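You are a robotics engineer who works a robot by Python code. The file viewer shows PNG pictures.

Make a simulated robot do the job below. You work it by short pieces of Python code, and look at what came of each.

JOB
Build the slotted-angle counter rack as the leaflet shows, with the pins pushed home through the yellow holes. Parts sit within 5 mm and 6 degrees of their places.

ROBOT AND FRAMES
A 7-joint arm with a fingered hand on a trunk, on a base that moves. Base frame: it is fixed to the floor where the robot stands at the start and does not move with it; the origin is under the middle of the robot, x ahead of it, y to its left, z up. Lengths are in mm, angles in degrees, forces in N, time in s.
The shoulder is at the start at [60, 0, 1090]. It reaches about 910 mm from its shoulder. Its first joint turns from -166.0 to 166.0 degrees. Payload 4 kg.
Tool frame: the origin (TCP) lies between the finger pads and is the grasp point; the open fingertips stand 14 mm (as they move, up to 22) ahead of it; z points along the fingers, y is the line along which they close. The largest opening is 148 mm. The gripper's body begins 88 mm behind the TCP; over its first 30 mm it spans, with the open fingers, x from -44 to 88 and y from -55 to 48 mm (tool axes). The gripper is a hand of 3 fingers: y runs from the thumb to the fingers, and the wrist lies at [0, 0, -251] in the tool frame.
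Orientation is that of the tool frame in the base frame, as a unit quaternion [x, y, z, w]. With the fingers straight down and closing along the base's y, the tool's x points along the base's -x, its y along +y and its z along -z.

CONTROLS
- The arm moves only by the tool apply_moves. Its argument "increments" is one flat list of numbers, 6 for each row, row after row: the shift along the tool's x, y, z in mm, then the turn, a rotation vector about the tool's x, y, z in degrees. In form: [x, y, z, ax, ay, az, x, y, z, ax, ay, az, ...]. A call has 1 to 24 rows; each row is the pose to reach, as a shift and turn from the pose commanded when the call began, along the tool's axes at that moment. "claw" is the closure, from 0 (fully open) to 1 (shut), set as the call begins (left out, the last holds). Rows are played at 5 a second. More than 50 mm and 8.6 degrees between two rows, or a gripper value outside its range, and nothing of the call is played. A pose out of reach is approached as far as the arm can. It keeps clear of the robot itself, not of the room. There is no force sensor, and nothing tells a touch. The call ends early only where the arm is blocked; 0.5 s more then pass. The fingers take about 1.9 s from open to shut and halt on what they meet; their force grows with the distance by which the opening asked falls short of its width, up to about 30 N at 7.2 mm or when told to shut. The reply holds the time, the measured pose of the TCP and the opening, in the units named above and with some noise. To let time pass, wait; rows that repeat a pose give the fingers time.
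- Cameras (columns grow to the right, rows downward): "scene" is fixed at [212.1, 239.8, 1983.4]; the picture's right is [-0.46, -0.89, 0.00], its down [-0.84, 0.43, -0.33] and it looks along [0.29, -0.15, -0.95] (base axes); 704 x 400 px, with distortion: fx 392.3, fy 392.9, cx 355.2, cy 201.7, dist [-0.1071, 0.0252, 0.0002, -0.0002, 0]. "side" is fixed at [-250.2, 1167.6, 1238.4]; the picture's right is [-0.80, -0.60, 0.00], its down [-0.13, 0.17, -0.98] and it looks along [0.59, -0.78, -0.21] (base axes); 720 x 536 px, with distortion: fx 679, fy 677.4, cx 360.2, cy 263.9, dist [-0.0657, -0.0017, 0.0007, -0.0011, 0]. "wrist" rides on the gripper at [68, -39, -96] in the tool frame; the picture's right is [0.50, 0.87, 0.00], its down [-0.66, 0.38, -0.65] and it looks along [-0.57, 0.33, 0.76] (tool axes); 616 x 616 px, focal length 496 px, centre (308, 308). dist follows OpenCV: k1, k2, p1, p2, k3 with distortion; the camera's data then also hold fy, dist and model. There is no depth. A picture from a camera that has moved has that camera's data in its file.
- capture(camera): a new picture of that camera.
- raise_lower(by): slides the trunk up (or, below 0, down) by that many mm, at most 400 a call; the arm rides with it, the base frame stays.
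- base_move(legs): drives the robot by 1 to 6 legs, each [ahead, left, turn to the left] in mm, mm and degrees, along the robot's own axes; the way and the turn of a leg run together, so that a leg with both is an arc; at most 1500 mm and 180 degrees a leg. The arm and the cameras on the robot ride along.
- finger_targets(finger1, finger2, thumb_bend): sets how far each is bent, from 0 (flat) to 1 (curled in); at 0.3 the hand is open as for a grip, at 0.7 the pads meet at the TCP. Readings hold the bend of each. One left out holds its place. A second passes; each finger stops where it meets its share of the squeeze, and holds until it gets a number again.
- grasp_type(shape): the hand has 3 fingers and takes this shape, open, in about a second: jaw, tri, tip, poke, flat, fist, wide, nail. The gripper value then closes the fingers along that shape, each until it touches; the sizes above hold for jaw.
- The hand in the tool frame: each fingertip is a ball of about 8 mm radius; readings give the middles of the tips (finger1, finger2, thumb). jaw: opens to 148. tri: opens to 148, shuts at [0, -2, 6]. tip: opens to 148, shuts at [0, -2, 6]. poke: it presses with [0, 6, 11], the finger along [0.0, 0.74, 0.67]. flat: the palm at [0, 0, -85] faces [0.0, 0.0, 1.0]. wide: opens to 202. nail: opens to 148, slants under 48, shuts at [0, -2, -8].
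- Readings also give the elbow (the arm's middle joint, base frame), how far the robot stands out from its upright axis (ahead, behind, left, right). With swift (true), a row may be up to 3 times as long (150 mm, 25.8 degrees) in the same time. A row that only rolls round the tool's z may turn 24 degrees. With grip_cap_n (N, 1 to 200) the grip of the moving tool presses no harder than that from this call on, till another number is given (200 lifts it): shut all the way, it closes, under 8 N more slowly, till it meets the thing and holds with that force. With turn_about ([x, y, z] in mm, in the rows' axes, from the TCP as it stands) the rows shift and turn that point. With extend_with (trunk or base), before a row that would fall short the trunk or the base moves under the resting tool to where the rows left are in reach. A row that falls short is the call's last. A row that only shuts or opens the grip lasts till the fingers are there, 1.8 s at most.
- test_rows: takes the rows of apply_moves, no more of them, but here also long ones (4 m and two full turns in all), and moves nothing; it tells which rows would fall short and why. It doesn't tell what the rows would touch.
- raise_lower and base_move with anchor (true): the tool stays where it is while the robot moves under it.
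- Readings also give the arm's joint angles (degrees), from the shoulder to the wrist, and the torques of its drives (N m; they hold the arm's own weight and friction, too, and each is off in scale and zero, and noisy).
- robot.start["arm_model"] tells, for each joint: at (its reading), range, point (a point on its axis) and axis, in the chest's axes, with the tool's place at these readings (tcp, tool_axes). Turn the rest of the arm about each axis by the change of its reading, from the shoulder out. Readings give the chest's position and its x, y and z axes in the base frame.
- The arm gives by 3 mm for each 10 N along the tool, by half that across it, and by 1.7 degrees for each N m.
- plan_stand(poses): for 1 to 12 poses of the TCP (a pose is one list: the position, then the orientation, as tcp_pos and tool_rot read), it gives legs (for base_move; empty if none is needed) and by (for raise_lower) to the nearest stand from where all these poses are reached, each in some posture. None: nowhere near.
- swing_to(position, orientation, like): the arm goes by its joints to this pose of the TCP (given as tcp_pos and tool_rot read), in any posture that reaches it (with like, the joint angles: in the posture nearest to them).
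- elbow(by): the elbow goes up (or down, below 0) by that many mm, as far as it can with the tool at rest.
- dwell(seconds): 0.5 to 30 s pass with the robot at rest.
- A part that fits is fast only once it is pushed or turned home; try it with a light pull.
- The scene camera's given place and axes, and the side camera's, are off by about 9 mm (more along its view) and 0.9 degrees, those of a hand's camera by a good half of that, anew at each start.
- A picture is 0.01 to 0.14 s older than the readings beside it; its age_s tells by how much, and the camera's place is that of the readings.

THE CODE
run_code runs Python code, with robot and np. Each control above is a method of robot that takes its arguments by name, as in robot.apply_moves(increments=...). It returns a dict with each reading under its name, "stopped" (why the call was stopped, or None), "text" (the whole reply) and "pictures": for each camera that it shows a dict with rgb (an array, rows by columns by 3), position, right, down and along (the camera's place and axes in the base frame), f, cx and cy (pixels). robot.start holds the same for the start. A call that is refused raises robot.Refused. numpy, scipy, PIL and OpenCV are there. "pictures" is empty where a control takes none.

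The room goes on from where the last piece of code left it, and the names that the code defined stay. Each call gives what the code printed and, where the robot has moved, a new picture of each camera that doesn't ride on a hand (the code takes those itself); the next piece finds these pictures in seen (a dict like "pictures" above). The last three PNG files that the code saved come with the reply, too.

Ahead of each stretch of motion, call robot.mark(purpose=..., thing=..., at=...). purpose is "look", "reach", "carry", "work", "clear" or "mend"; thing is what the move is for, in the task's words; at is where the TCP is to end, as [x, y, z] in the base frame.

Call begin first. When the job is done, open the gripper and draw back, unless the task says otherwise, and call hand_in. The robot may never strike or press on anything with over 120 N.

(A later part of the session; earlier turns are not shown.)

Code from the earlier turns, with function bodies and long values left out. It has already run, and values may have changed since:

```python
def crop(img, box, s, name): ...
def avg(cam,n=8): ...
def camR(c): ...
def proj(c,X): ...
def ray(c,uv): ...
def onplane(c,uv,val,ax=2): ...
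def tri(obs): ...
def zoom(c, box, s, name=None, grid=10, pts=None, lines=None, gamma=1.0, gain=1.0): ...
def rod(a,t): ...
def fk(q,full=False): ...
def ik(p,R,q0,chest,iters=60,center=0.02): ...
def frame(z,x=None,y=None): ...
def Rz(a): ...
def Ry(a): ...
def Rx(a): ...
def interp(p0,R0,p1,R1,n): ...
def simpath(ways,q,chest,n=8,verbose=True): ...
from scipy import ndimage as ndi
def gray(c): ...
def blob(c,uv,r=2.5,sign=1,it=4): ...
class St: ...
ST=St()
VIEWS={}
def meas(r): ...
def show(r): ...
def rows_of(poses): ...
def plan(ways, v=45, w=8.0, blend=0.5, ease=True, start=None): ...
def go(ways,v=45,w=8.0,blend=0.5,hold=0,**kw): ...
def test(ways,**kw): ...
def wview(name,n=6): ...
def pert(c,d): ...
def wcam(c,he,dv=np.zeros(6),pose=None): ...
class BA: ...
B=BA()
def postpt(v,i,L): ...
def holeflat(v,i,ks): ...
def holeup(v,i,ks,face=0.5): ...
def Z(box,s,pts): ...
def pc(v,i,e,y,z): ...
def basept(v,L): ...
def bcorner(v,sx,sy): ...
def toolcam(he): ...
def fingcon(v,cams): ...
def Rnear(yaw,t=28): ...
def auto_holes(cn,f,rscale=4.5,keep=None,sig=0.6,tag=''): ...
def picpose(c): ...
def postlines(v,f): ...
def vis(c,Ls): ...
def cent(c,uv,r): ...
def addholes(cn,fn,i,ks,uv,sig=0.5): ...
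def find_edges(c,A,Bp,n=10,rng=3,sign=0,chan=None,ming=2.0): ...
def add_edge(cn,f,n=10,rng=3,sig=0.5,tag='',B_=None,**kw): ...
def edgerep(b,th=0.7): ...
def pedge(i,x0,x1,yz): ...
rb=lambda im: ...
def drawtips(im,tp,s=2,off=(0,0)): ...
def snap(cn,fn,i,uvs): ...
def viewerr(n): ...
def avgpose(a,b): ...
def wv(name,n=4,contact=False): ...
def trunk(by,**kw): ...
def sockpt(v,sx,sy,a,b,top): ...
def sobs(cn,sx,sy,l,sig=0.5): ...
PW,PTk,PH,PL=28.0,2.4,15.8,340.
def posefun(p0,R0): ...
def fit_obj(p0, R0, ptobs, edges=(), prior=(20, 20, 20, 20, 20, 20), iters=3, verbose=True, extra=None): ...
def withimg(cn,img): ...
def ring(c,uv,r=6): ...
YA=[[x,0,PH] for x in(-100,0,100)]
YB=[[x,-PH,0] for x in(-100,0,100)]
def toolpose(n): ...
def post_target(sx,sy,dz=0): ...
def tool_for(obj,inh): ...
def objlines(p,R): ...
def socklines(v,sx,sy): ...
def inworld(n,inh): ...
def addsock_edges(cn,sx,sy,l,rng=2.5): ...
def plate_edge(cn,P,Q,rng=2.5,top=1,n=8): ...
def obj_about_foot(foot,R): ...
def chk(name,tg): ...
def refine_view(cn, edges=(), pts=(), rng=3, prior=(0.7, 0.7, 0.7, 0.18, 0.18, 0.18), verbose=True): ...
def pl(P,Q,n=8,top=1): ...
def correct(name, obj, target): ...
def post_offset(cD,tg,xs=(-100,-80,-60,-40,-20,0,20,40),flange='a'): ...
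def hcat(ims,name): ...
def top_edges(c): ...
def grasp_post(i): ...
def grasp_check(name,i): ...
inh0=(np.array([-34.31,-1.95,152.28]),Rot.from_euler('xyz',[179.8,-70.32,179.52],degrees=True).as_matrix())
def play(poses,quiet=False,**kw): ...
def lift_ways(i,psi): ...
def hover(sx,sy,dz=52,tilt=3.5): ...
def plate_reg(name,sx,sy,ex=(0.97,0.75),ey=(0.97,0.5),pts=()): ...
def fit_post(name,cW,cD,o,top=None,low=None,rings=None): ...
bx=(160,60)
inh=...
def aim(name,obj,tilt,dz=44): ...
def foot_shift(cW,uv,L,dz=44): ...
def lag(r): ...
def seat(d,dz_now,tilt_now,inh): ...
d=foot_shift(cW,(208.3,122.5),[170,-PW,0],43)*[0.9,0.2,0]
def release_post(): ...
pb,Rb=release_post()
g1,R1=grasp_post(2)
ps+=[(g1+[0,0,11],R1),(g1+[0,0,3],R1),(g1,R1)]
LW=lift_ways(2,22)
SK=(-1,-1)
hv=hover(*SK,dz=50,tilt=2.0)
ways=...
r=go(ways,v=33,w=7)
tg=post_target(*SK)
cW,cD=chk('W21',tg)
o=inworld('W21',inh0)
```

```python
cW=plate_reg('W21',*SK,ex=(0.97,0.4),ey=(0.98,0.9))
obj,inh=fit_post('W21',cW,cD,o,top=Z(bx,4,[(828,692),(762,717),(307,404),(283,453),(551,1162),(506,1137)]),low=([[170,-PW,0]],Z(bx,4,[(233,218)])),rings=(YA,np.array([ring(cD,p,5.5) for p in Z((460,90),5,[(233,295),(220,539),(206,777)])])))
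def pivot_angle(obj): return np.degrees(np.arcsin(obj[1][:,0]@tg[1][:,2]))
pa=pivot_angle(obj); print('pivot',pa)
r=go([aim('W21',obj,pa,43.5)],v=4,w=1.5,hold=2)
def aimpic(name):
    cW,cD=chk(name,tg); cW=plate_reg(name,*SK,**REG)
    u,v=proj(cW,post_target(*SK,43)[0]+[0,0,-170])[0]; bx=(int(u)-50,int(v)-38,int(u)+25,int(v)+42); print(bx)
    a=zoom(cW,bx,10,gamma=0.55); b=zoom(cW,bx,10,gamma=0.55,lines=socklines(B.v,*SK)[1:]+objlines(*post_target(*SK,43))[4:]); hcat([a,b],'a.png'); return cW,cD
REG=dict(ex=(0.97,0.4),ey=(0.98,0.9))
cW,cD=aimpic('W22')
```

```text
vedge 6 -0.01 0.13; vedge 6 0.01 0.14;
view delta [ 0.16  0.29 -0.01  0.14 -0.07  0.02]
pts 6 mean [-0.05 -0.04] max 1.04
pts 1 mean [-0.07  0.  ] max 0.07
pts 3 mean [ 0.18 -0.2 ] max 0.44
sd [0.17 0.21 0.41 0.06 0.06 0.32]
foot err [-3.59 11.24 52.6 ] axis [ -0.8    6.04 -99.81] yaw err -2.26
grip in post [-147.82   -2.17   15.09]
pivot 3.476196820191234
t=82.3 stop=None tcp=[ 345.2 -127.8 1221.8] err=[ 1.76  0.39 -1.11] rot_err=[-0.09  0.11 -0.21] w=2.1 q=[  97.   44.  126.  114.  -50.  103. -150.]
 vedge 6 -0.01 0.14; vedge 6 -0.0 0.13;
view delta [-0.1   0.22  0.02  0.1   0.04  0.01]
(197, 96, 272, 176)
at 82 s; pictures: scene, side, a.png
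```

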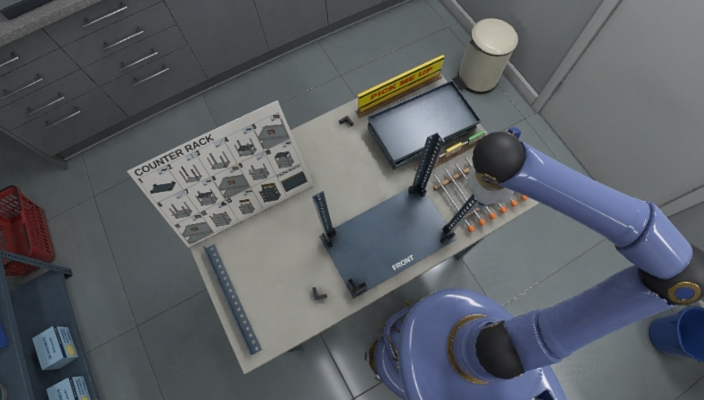

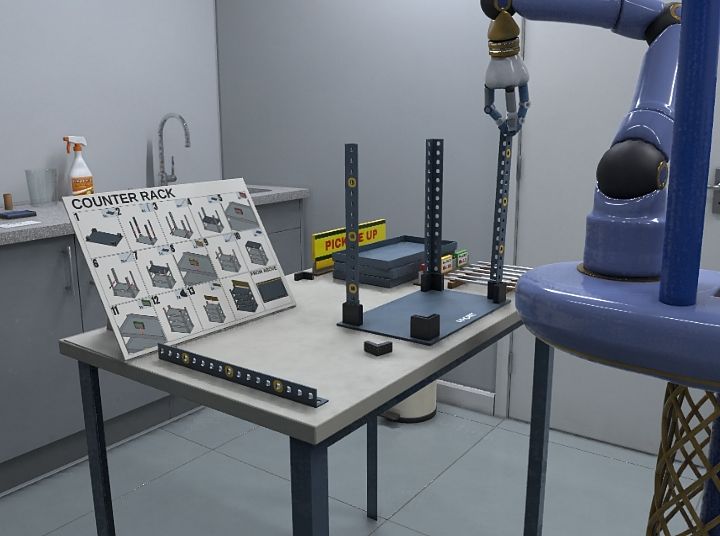

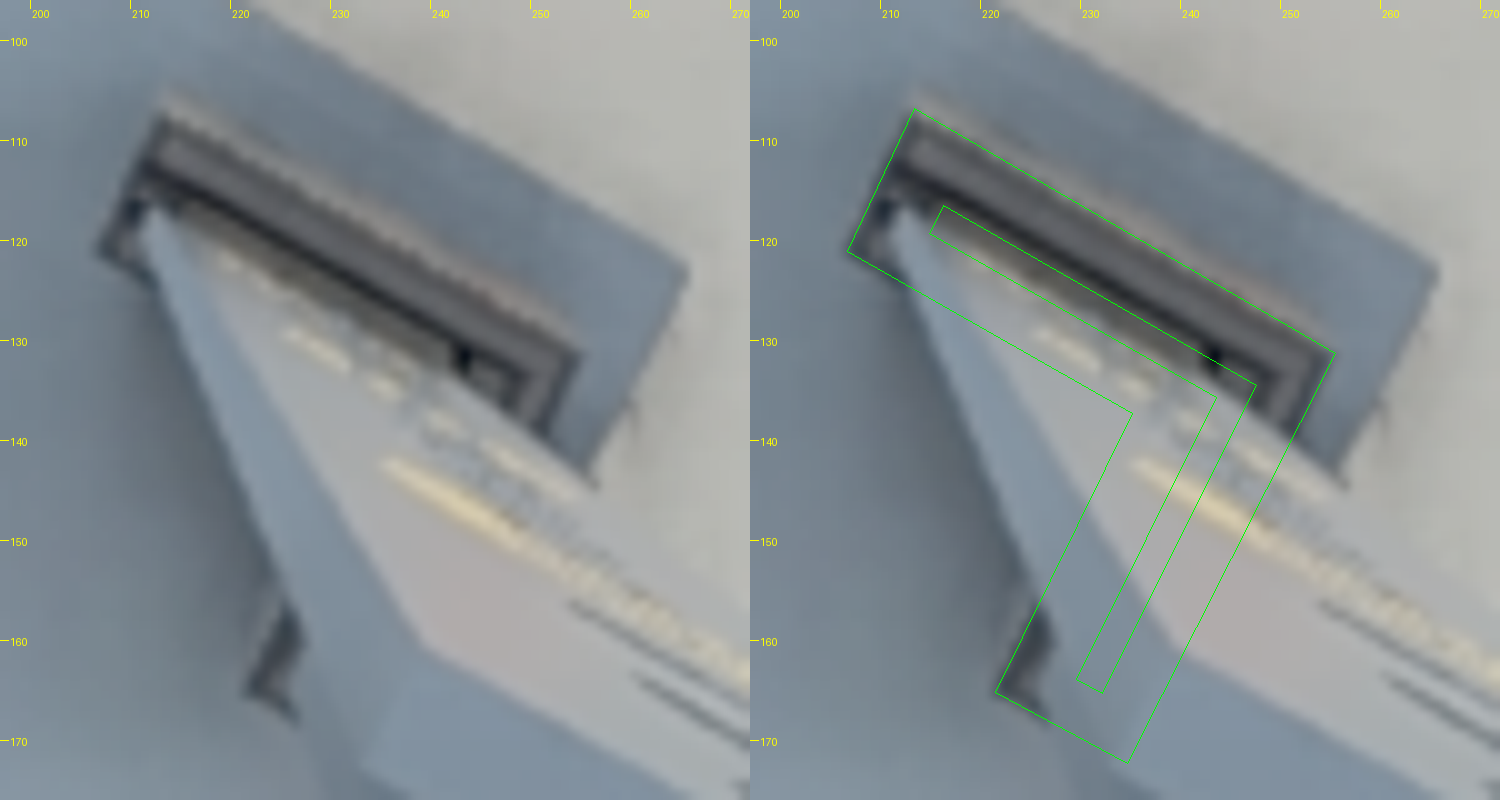

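```python
d=foot_shift(cW,(212.5,116.0),[170,-PW,0],43); foot_shift(cW,(225.4,164.2),[170,-PTk,PW],44.7)
r=go([(ST.p+d,ST.R)],v=2,hold=1)
cW,cD=aimpic('W23')
```

```text
foot off by [2.77 1.16 0.  ]
foot off by [3.02 1.71 0.  ]
t=83.0 stop=None tcp=[ 340.1 -128.7 1222.8] err=[-0.57  0.65 -0.11] rot_err=[-0.09  0.11 -0.21] w=2.1 q=[  97.   44.  126.  114.  -50.  103. -150.]
 vedge 6 -0.01 0.23; vedge 6 0.01 0.12;
view delta [ 0.24  0.2  -0.02  0.09 -0.11 -0.02]
(193, 95, 268, 175)
at 83 s; pictures: scene, side, a.png
```

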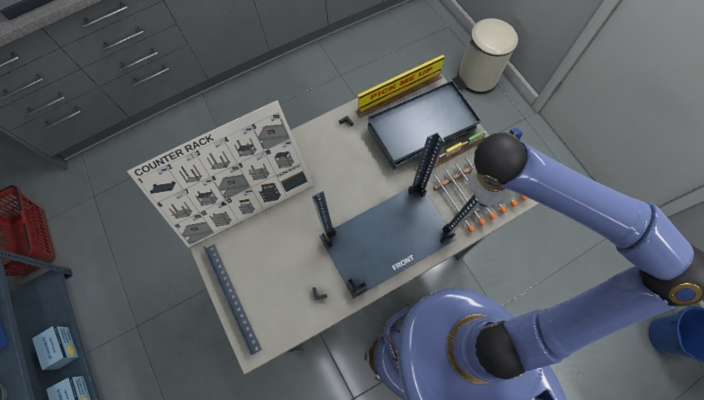

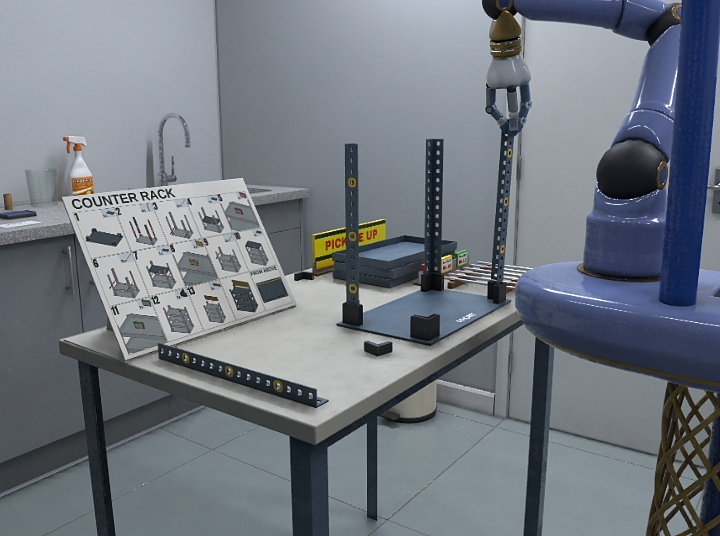

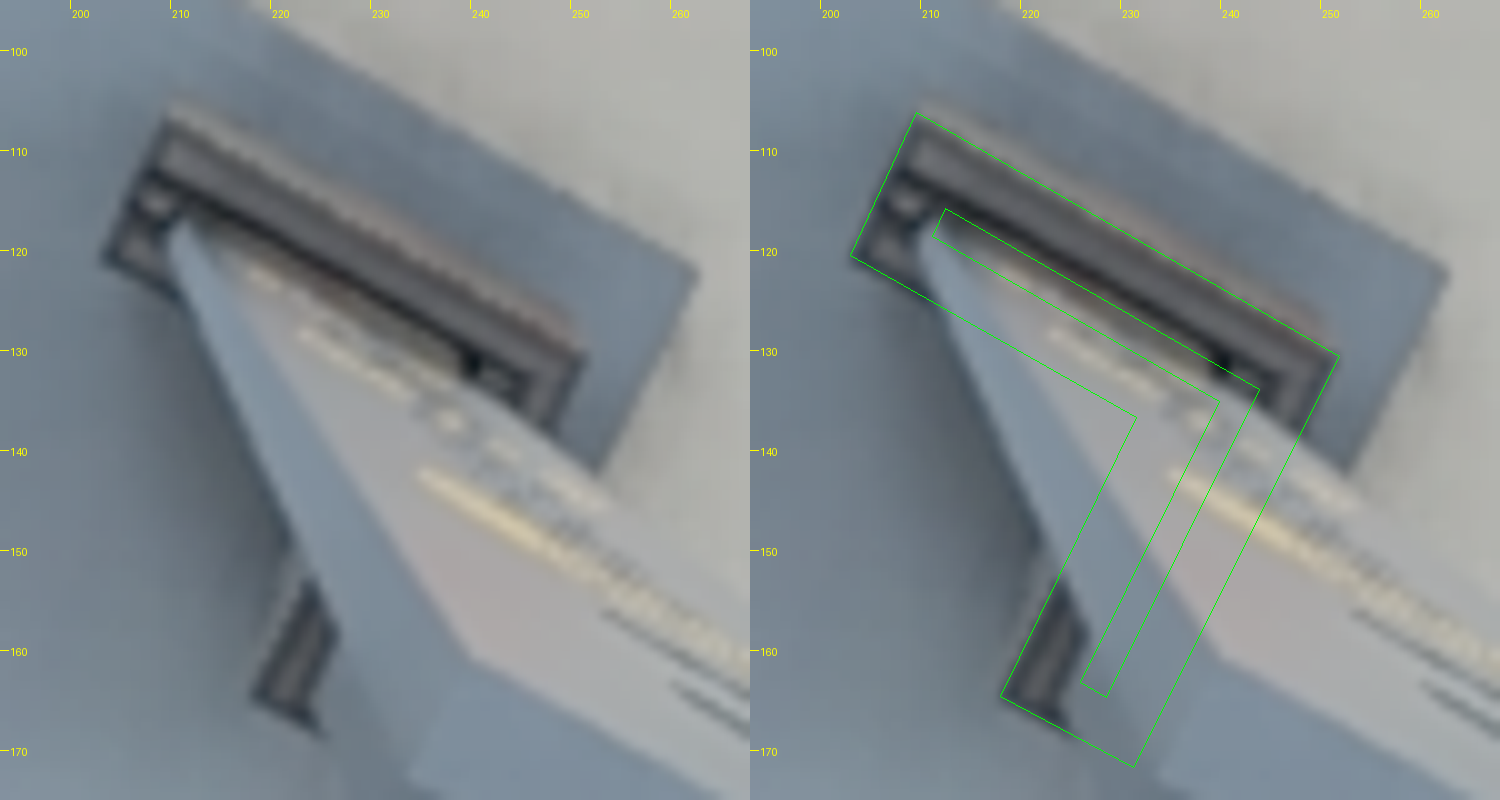

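```python
robot.mark(purpose='work',thing='seat the third post in its socket',at=[341,-111,1180])
d=foot_shift(cW,(211.3,116.8),[170,-PW,0],43)+[-0.1,-0.5,0]
ok=seat(d,43.3,3.9,inh)
cW,cD=chk('W24',tg)
print(np.array([ring(cD,p,5.5)-p for p in proj(cD,tg[0]+np.array(YA)@tg[1].T)]))
zoom(cD,(460,100,550,320),4,'c.png',gamma=0.6,lines=objlines(*tg))
```

```text
foot off by [0.53 1.1  0.  ]
t=84.1 stop=None tcp=[ 338.8 -130.6 1217.8] err=[-1.24  0.35  5.89] rot_err=[-0.25 -0.08 -0.35] w=2.4 q=[  98.   45.  126.  116.  -50.  102. -150.]
RESISTANCE
code23:35: RuntimeWarning: Mean of empty slice.
  m=ndi.binary_fill_holes(val>val.max()*0.4); u+=xs[m].mean(); v+=ys[m].mean()
numpy/_core/_methods.py:144: RuntimeWarning: invalid value encountered in scalar divide
  ret = ret.dtype.type(ret / rcount)
[[nan nan]
 [nan nan]
 [nan nan]]
at 84 s; pictures: scene, side, c.png
```

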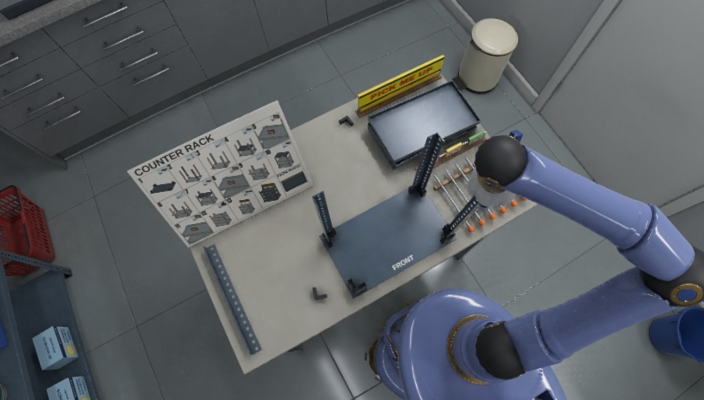

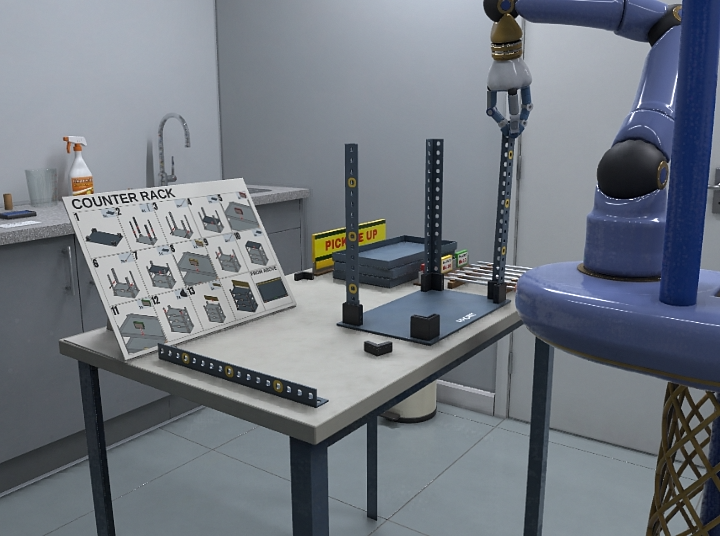

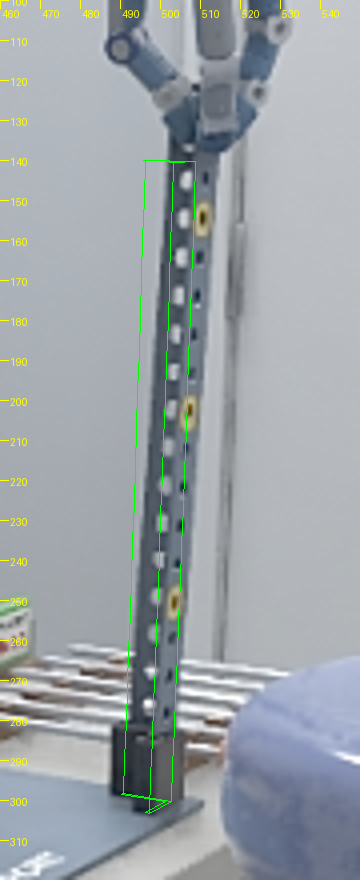

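```python
cW=plate_reg('W24',*SK,**REG)
bx=(190,92,265,178)
a=zoom(cW,bx,10,gamma=0.55); b=zoom(cW,bx,10,gamma=0.55,lines=socklines(B.v,*SK)[1:]+objlines(*post_target(*SK,39))[4:]); hcat([a,b],'a.png')
print(ST.last['fingertips'])
```

```text
vedge 6 -0.01 0.14; vedge 5 0.02 0.12;
view delta [ 0.35  0.22 -0.02  0.1  -0.16  0.01]
[[4.1, 4.0, 3.6], [-5.0, 3.4, 4.7], [-0.1, -8.2, 5.0]]
at 84 s; pictures: a.png
```

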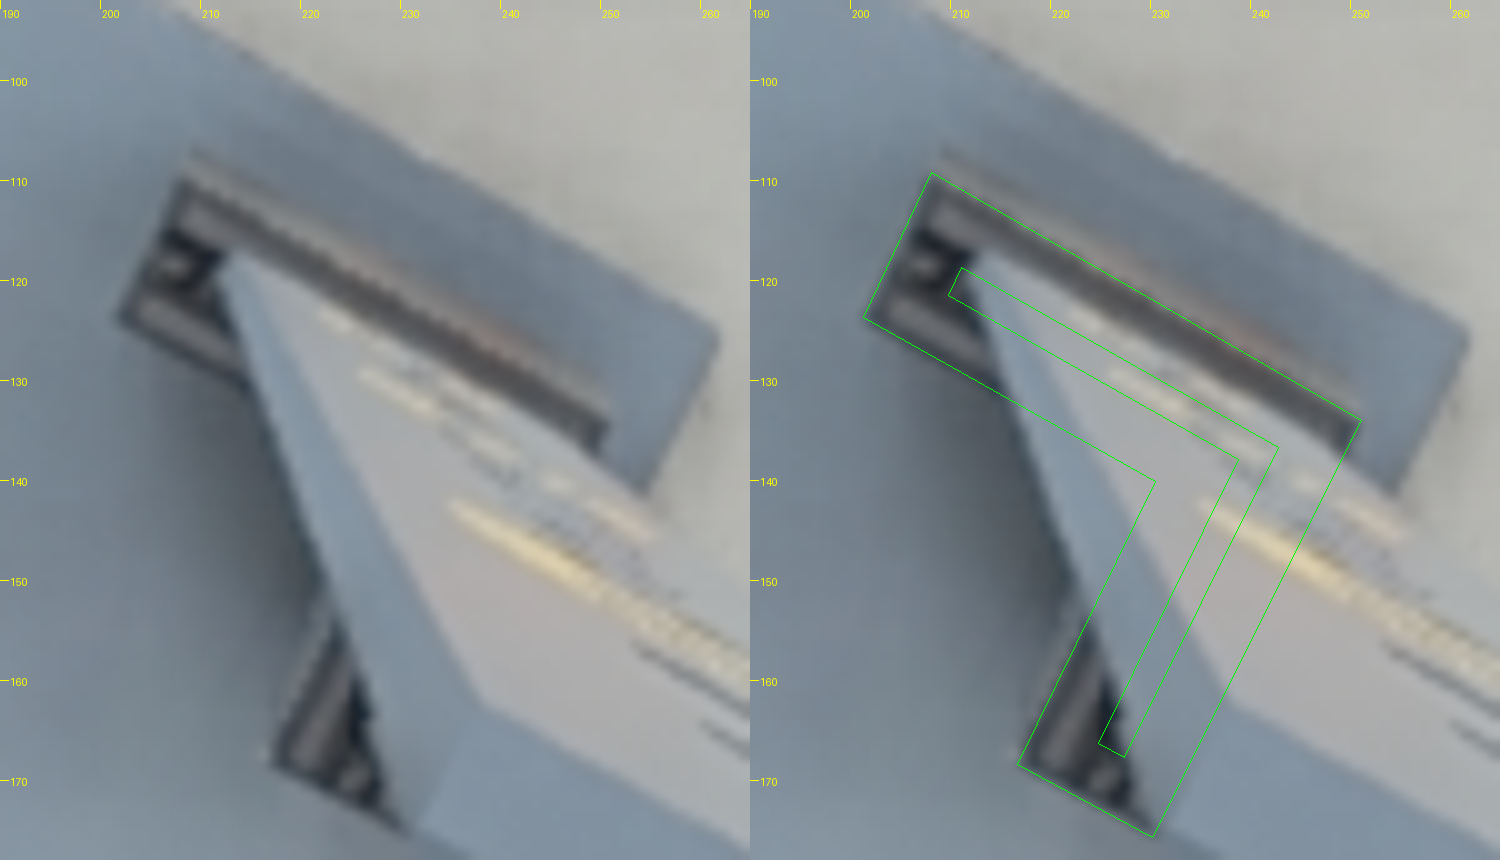

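```python
robot.mark(purpose='mend',thing='third post: lift the foot off the rim and aim again',at=[340,-129,1222])
d=foot_shift(cW,(213.0,116.7),[170,-PW,0],39)
p=ST.p.copy()
r=go([(p+[0,0,9.5],ST.R),(p+d+[0,0,9.5],ST.R)],v=4,blend=0,hold=3)
_wview=wview
def wview(name,n=4):
    # let everything come to rest first: repeat captures until two agree
    prev=None
    for k in range(14):
        im=robot.capture(camera='wrist')['pictures']['wrist']['rgb'].astype(np.float32).mean(2)
        im=ndi.gaussian_filter(im,1.0)
        if prev is not None:
            dd=np.percentile(np.abs(im-prev),99.95)
            if dd<4.0: break
        prev=im
    if k>1: print('settled after',k,'captures',round(float(dd),1))
    return _wview(name,n)
cW,cD=aimpic('W25')
```

```text
foot off by [-0.55 -2.09  0.  ]
t=85.5 stop=None tcp=[ 340.9 -129.4 1220.8] err=[ 0.31 -0.54 -0.61] rot_err=[-0.08  0.12 -0.13] w=2.5 q=[  97.   44.  126.  115.  -50.  103. -150.]
settled after 2 captures 3.2
 vedge 6 -0.01 0.15; vedge 6 0.08 1.0;
view delta [ 0.07  0.1  -0.    0.04 -0.03 -0.03]
(193, 96, 268, 176)
at 86 s; pictures: scene, side, a.png
```

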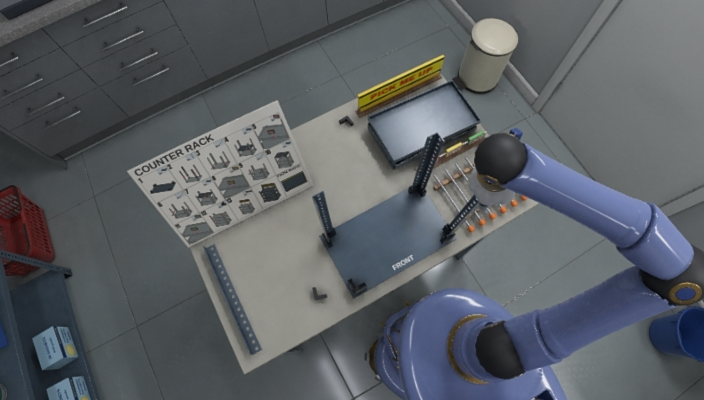

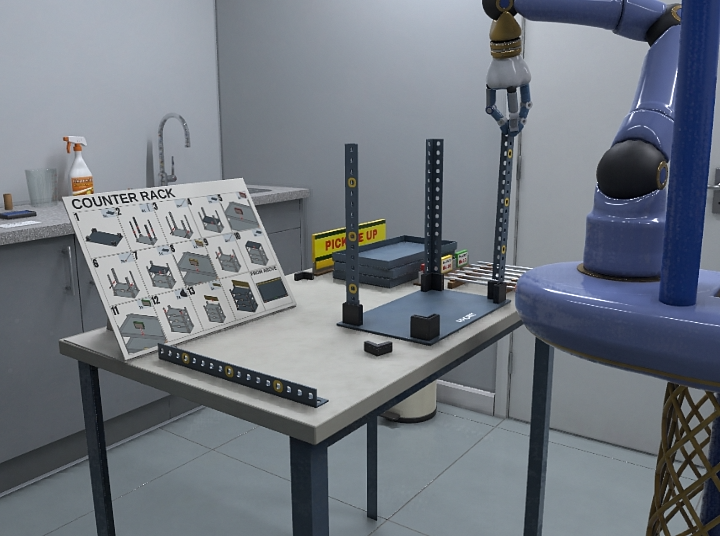

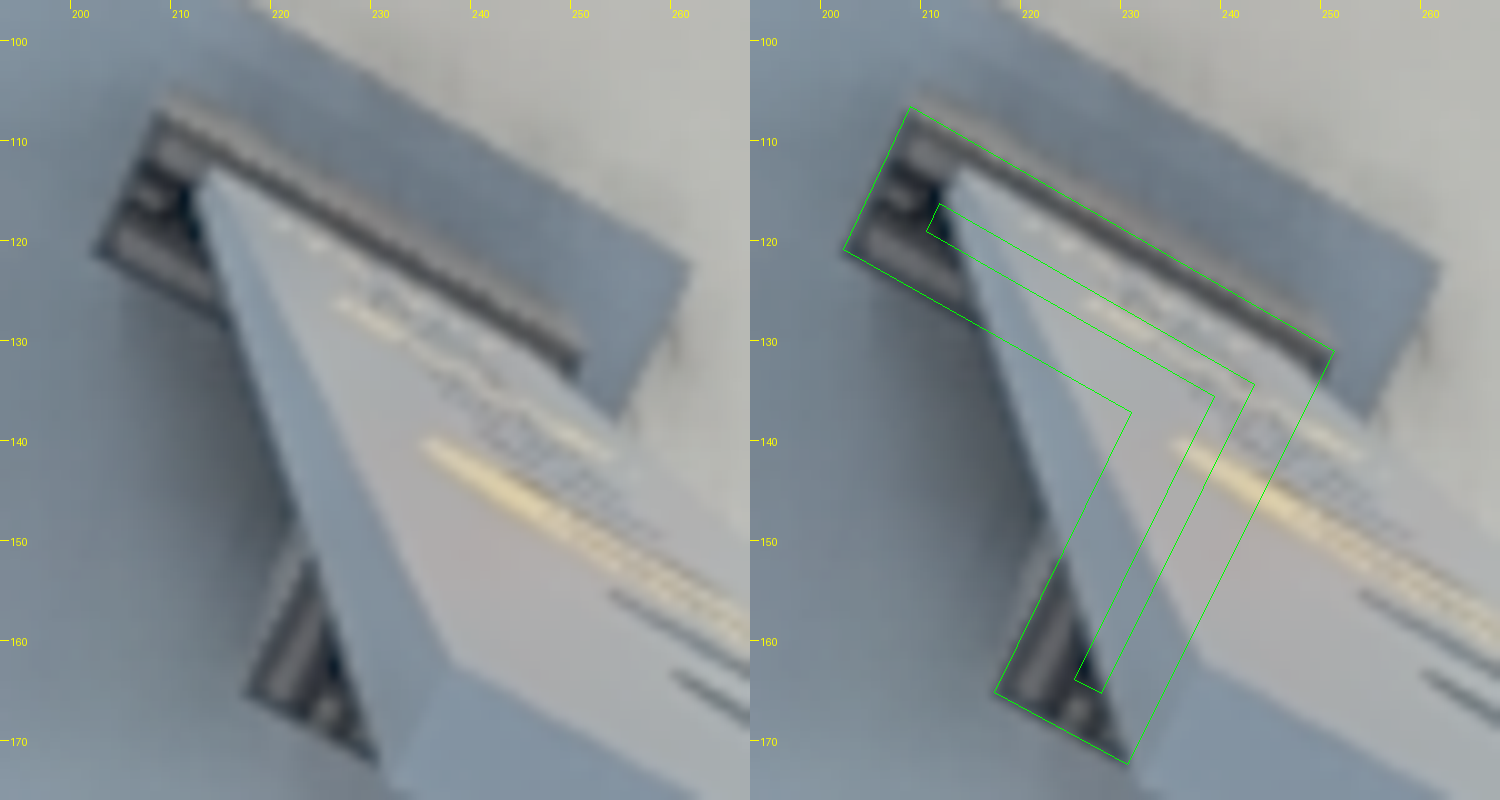

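```python
def one():
    p=robot.capture(camera='wrist')['pictures']['wrist']; c=dict(p); c['f32']=p['rgb'].astype(np.float32); return c
def footedge(c):
    # position of the foot's lower edge (bright post against dark socket) along a scan line
    g=gray(c); s=np.arange(-10,10,0.1); n=np.array([-0.49,0.87]); out=[]
    for p0 in [(222,119.5),(228,123),(234,126.5)]:
        pr=ndi.map_coordinates(g,[p0[1]-.5+s*n[1],p0[0]-.5+s*n[0]],order=1); dp=ndi.gaussian_filter1d(pr,5,order=1); out.append(s[np.argmax(dp)])
    return np.round(out,1)
print(footedge(VIEWS['W23']),footedge(VIEWS['W24']),footedge(VIEWS['W25']),footedge(one()))
for i in range(4):
    r=robot.dwell(seconds=0.5); ST.last=r; print(r['clock'],r['tcp_pos'],r['joint torques'][1],footedge(one()),footedge(one()))
```

```text
[3.2 3.4 6.3] [1.7 2.  1.6] [-2.  -2.  -1.9] [-2.  -2.  -1.9]
86.0 [340.9, -129.5, 1220.8] -10.98 [-0.6 -0.6 -0.7] [-0.6 -0.6 -0.7]
86.5 [340.9, -129.5, 1220.7] -11.0 [-0.1  0.2 -0. ] [-0.1  0.2 -0. ]
87.0 [340.9, -129.4, 1220.7] -10.72 [0.6 0.8 0.6] [0.6 0.8 0.6]
87.5 [340.9, -129.4, 1220.7] -10.86 [0.8 0.9 0.7] [0.8 0.9 0.7]
at 88 s; pictures: scene, side
```

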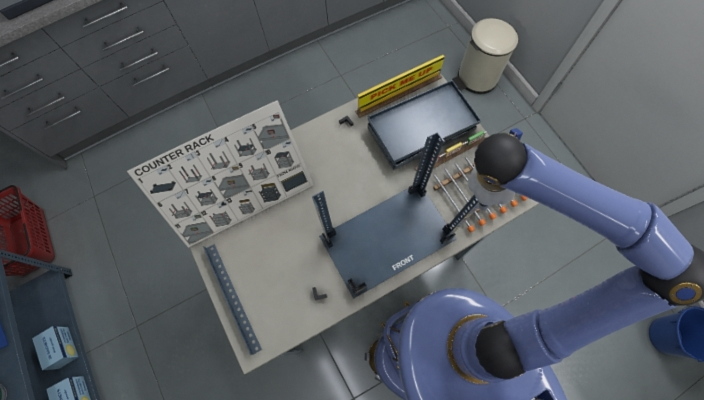

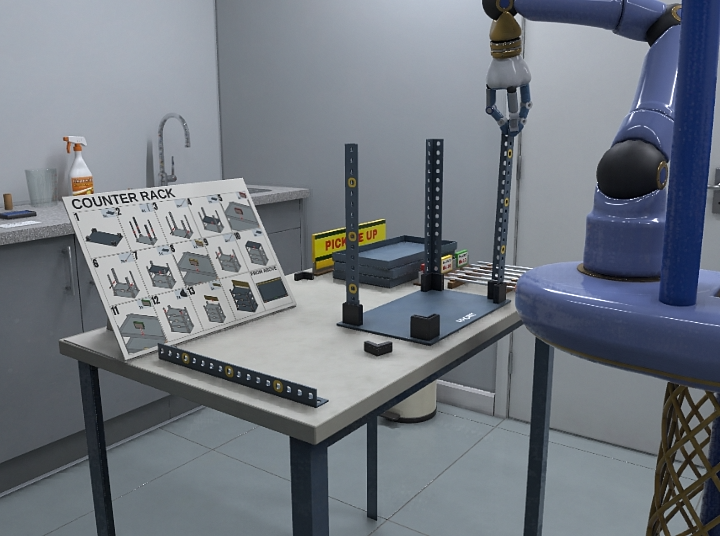

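```python
cW,cD=aimpic('W26')
```

```text
vedge 6 -0.01 0.17; vedge 6 0.0 0.1;
view delta [ 0.07  0.09 -0.    0.04 -0.03 -0.02]
(193, 96, 268, 176)
at 88 s; pictures: a.png
```

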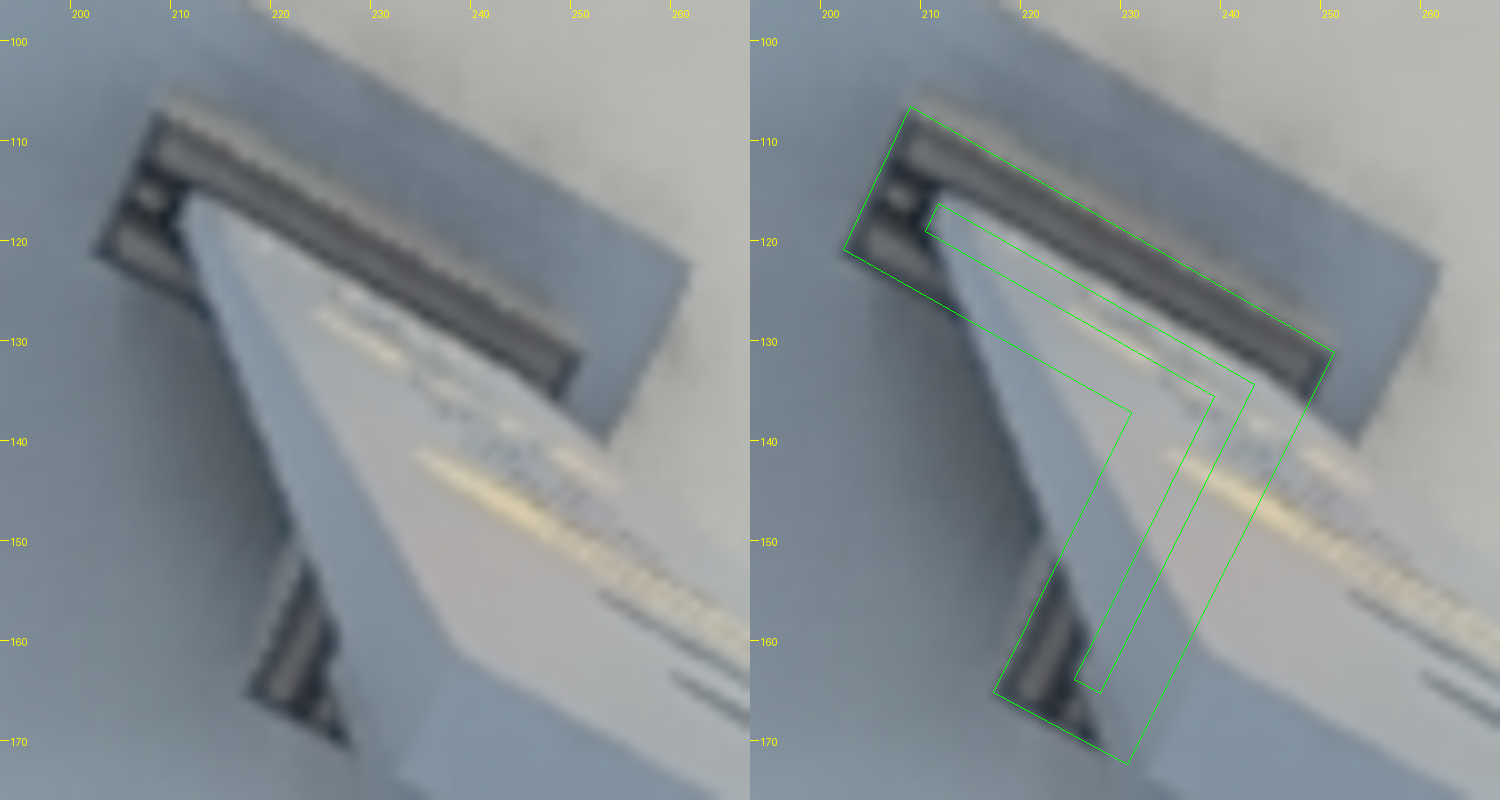

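```python
def seat(d,dz_now,tilt_now):
    p1=ST.p+d; R=ST.R.copy()
    r=play([(p1,R),(p1,R),(p1+[0,0,-2],R),(p1+[0,0,-5],R),(p1+[0,0,-dz_now+33.5],R)])
    if lag(r)>2.0: print('RESISTANCE'); return False
    sh=tg[1][:,2]*np.sin(np.radians(tilt_now))*319
    pe=p1+sh+[0,0,-dz_now+0.3]
    r=go([(p1+sh*0.75+[0,0,-15],R),(p1+sh+[0,0,-23],R),(pe+[0,0,4],R)],v=7,blend=0.3)
    if lag(r)>2.5: print('RESISTANCE 2'); return False
    r=go([(pe+[0,0,-4.5],R)],v=5); print(r['joint torques'])
    return True
robot.mark(purpose='work',thing='seat the third post in its socket',at=[341,-111,1180])
ok=seat(np.array([0,1.15,0]),41.6,3.2)
cW,cD=chk('W27',tg)
if ok: print(np.array([ring(cD,p,5.5)-p for p in proj(cD,tg[0]+np.array(YA)@tg[1].T)]))
zoom(cD,(460,100,550,320),4,'c.png',gamma=0.6,lines=objlines(*tg))
```

```text
t=88.9 stop=None tcp=[ 340.6 -127.1 1212.3] err=[ 0.01  0.61 -1.01] rot_err=[-0.16  0.17 -0.31] w=2.5 q=[  97.   45.  126.  116.  -50.  102. -149.]
t=90.7 stop=None tcp=[ 340.2 -109.7 1183.7] err=[ 0.07  0.21 -0.41] rot_err=[ 0.16 -0.06  0.23] w=2.5 q=[  96.   44.  124.  121.  -50.   97. -145.]
t=91.4 stop=None tcp=[ 339.1 -110.2 1178.4] err=[-1.03 -0.29  2.79] rot_err=[ 0.08 -0.15  0.24] w=2.4 q=[  96.   44.  124.  122.  -50.   96. -145.]
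[0.04, -8.86, 2.7, -4.57, -0.01, -0.18, -0.06]
settled after 5 captures 1.2
[[ 1.25  0.1 ]
 [ 0.76  0.07]
 [ 0.14 -0.03]]
at 91 s; pictures: scene, side, c.png
```

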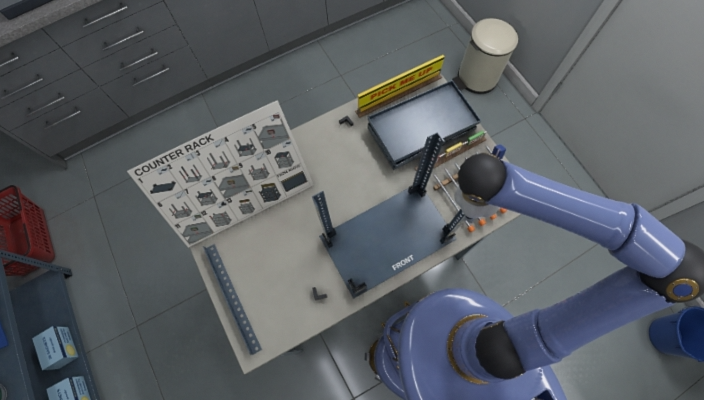

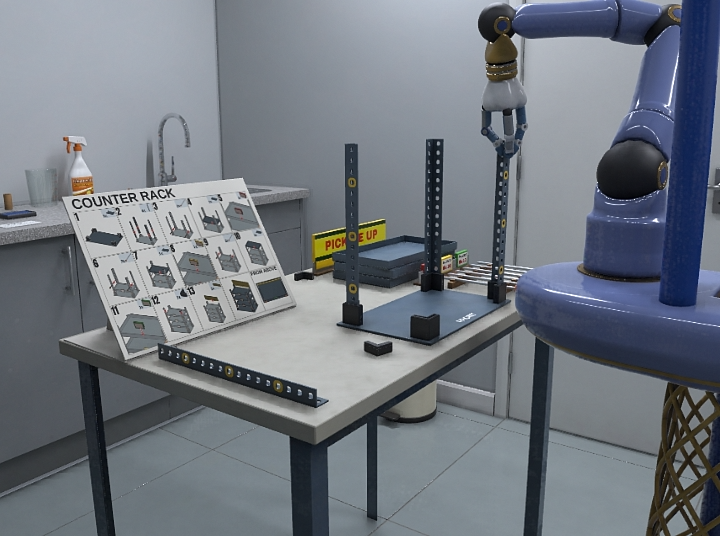

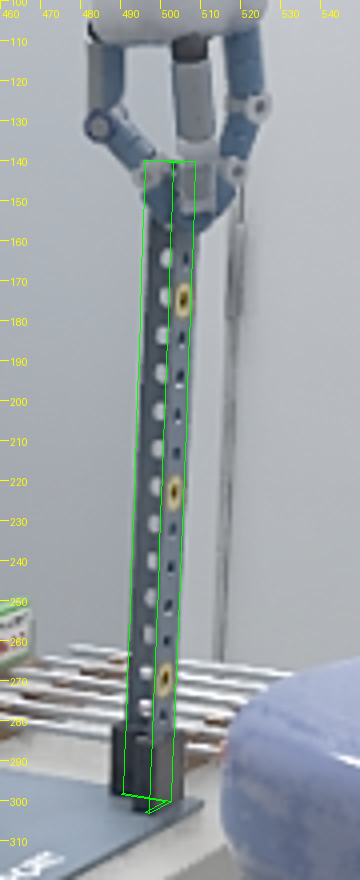

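```python
r=play([(ST.p+[2,1.5,3],ST.R)])
robot.mark(purpose='clear',thing='third post',at=list(np.round(ST.p+[0,0,55])))
pb,Rb=ST.p+[0,0,0.5],ST.R.copy(); r=play([(pb,Rb)]*4,claw=0.85)
g1,R1=grasp_post(3)
robot.mark(purpose='reach',thing='fourth post',at=list(np.round(g1)))
ways=[(pb+[0,3,55],Rb),(pb+[0,90,65],interp(pb,Rb,g1,R1,5)[0][1]),([335,330,1100],interp(pb,Rb,g1,R1,10)[7][1]),(g1+[0,-10,100],interp(pb,Rb,g1,R1,20)[18][1]),(g1+[0,0,50],R1),(g1+[0,0,25],R1)]
ps=plan(ways,v=46,w=8.3,blend=0.35); print(len(ps)); print(np.round([p for p,R in ps[:3]]-pb,1))
ps+=[(g1+[0,0,11],R1),(g1+[0,0,3],R1),(g1,R1)]
r=play(ps)
grasp_check('W28',3)
SK=(-1,1); hv=hover(*SK,dz=50,tilt=3.2); LW=lift_ways(3,30)
ways=[(np.array([375,290,1250]),Rz(15)@Rnear(0,-14)),(hv[0]+[0,8,14],hv[1]),hv]
t=test(LW+ways); print(hv[0])
```

```text
t=91.9 stop=None tcp=[ 340.9 -108.4 1178.2] err=[-1.23  0.01 -0.41] rot_err=[0.24 0.02 0.22] w=2.1 q=[  96.   44.  123.  122.  -50.   96. -145.]
t=93.7 stop=None tcp=[ 340.7 -108.3 1178.5] err=[-1.43  0.11 -0.61] rot_err=[0.24 0.02 0.22] w=21.3 q=[  96.   44.  123.  122.  -50.   96. -145.]
19
[[-0.   1.3 22.9]
 [-0.  22.4 56.8]
 [-0.  60.  61.5]]
t=98.6 stop=None tcp=[335.1 527.  872.9] err=[-0.8   1.04  0.45] rot_err=[-0.07 -0.06 -0.02] w=21.5 q=[ 84. -68. 129.  76.  44.  50. -48.]
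settled after 8 captures 3.3
every row is in reach
fingertips at the last pose, as now bent (base frame): [[319.0, 207.0, 1231.0], [350.0, 207.0, 1221.0], [335.0, 179.0, 1226.0]]
[ 337.41  198.06 1232.1 ]
at 99 s; pictures: scene, side, a.png
```

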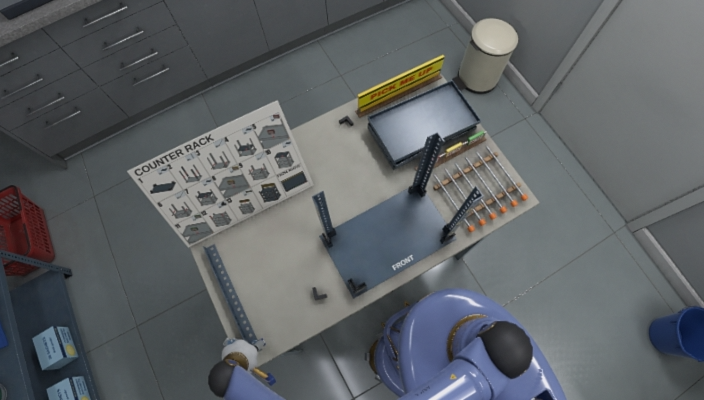

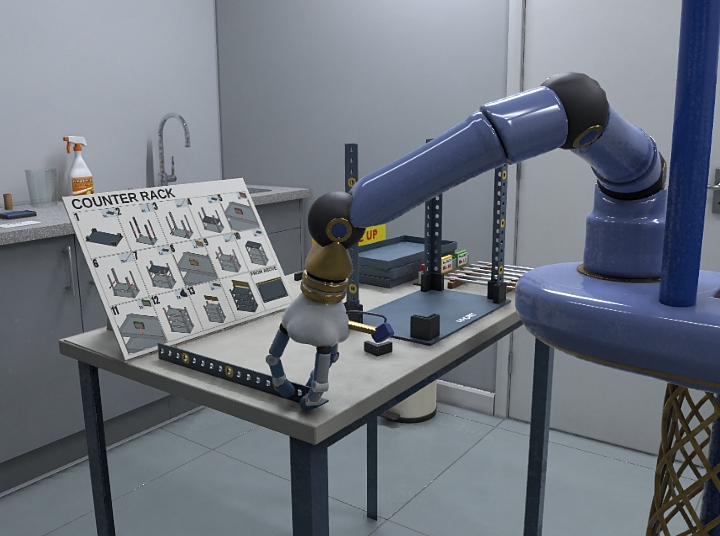

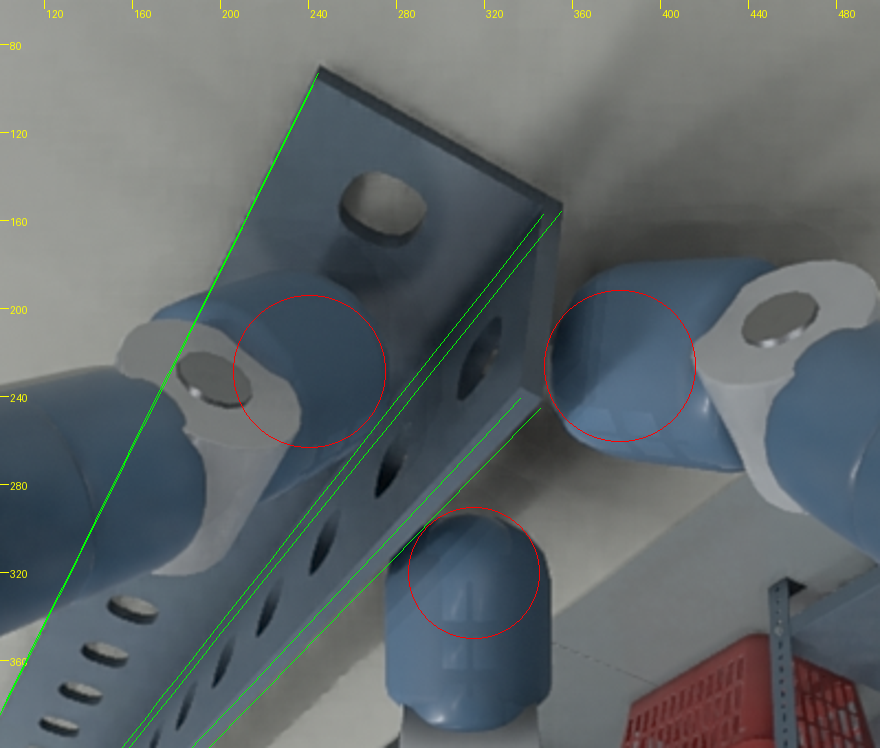

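```python
r=play([(g1,R1)],claw=1.0); print(r['fingertips'])
robot.mark(purpose='carry',thing='fourth post to the front left socket',at=list(np.round(hv[0]-[0,0,50])))
r=go(LW,v=36,blend=0.4); print(r['fingertips'])
r=go(ways,v=28,w=6,hold=5); print(r['fingertips'],r['elbow'])
tg=post_target(*SK); foot0=tg[0]+[0,0,-170]
cW,cD=chk('W29',tg); o=inworld('W29',inh0); bx=(160,60)
zoom(cW,(160,60,400,360),4,'a.png',gamma=0.7,lines=socklines(B.v,*SK)[1:])
zoom(cD,(385,100,465,350),4.5,'c.png',gamma=0.6,lines=objlines(*o)[3:])
```

```text
t=99.9 stop=None tcp=[335.4 526.9 872.5] err=[-0.5   0.94  0.05] rot_err=[-0.07 -0.06 -0.02] w=1.2 q=[ 84. -68. 129.  76.  44.  50. -48.]
[[5.2, 2.2, 6.6], [-6.3, 3.2, 5.5], [-0.1, -10.0, 6.8]]
t=103.1 stop=None tcp=[ 421.3  399.3 1217. ] err=[ 1.56  1.53 -0.45] rot_err=[-0.01  0.08  0.1 ] w=1.6 q=[118. -50. 126.  34.  40. 114. -86.]
[[2.7, 2.7, 5.0], [-6.0, 1.6, 4.6], [0.3, -8.5, 4.7]]
t=106.2 stop=None tcp=[ 337.1  199.3 1230.9] err=[-0.31  1.24 -1.2 ] rot_err=[0.03 0.09 0.12] w=1.7 q=[ 90. -17. 105.  91.  21. 101. -77.]
[[2.7, 2.7, 5.0], [-6.0, 1.6, 4.6], [0.3, -8.5, 4.7]] [96.8, 109.3, 1469.5]
settled after 11 captures 1.9
at 106 s; pictures: scene, side, a.png, c.png
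```

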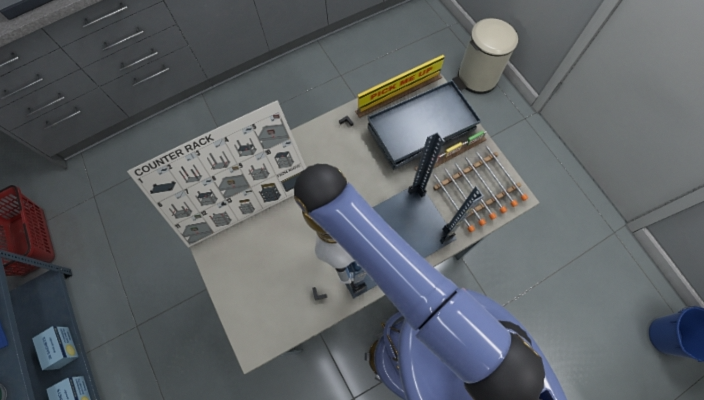

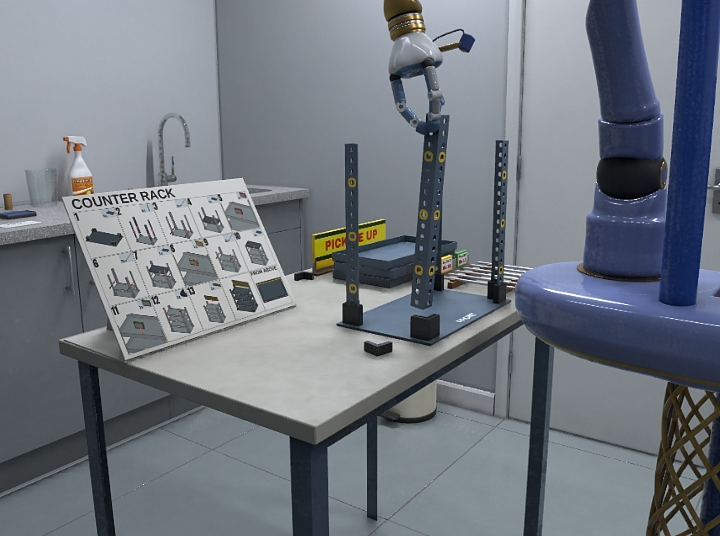

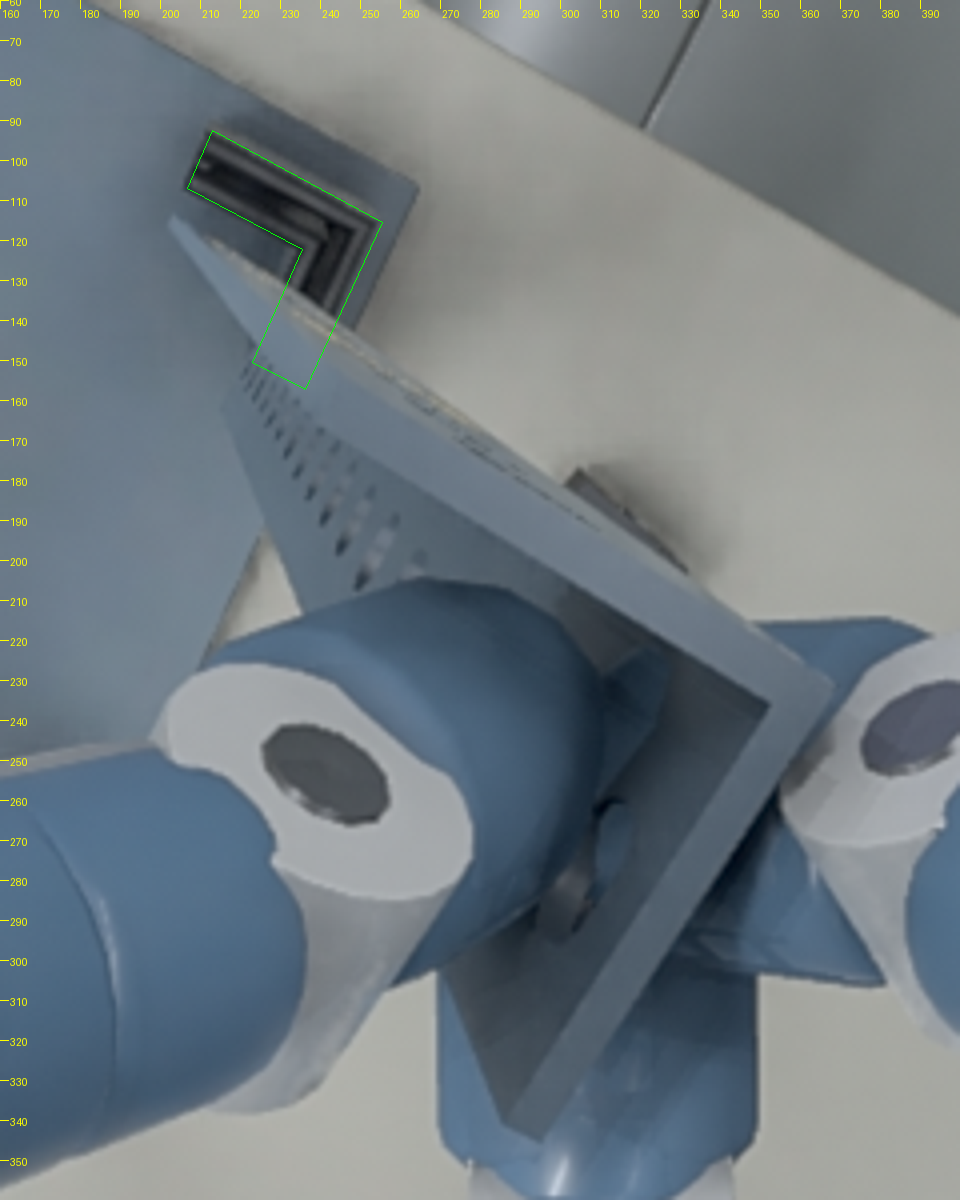

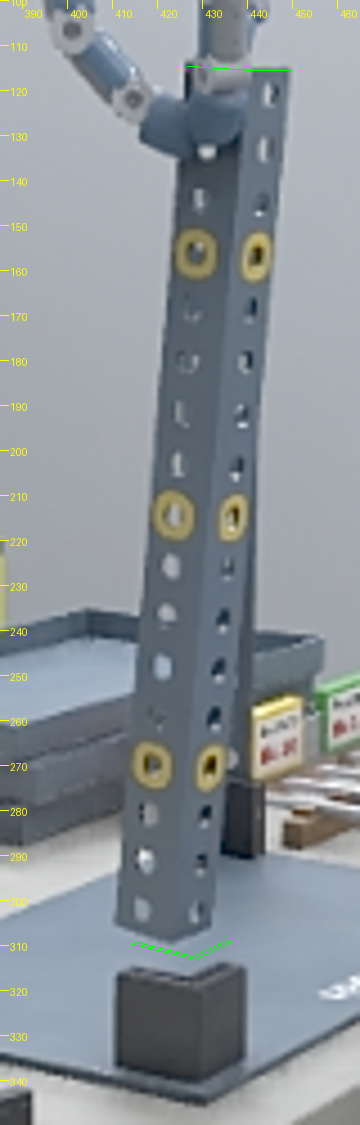

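```python
cW=plate_reg('W29',*SK,ex=(0.98,0.8),ey=(0.98,0.6))
obj,inh=fit_post('W29',cW,cD,o,top=Z(bx,4,[(835,683),(771,706),(336,378),(308,420),(543,1142),(503,1117)]),low=([[170,-PW,0],[170,-PTk,PW]],Z(bx,4,[(176,213),(219,411)])),rings=(YA+YB,np.array([ring(cD,p,5.8) for p in Z((385,100),4.5,[(196,253),(173,515),(152,765),(256,256),(232,516),(210,766)])])))
print('pivot',pivot_angle(obj))
r=go([aim('W29',obj,3.5,43.0)],v=4,w=1.5,hold=8)
REG=dict(ex=(0.98,0.85),ey=(0.98,0.6))
cW,cD=aimpic('W30')
```

```text
vedge 6 -0.01 0.09; vedge 6 0.01 0.27;
view delta [-0.08  0.13  0.01  0.06  0.03  0.02]
pts 6 mean [-0.03  0.02] max 1.48
pts 2 mean [ 0.02 -0.05] max 0.56
pts 6 mean [-0.02 -0.03] max 0.21
sd [0.19 0.18 0.3  0.06 0.06 0.32]
foot err [14.13 -4.69 51.67] axis [  9.43  -2.15 -99.53] yaw err -4.97
grip in post [-148.46   -1.34   15.23]
pivot 5.375644435542941
t=108.9 stop=None tcp=[ 333.8  196.4 1222.8] err=[-0.23 -0.35 -0.97] rot_err=[ 0.21 -0.21 -0.25] w=1.7 q=[ 92. -18. 107.  92.  21. 100. -82.]
settled after 10 captures 2.1
 vedge 6 -0.0 0.23; vedge 6 -0.01 0.2;
view delta [ 0.3   0.03  0.01  0.01 -0.14 -0.  ]
(186, 93, 261, 173)
at 109 s; pictures: scene, side, a.png
```

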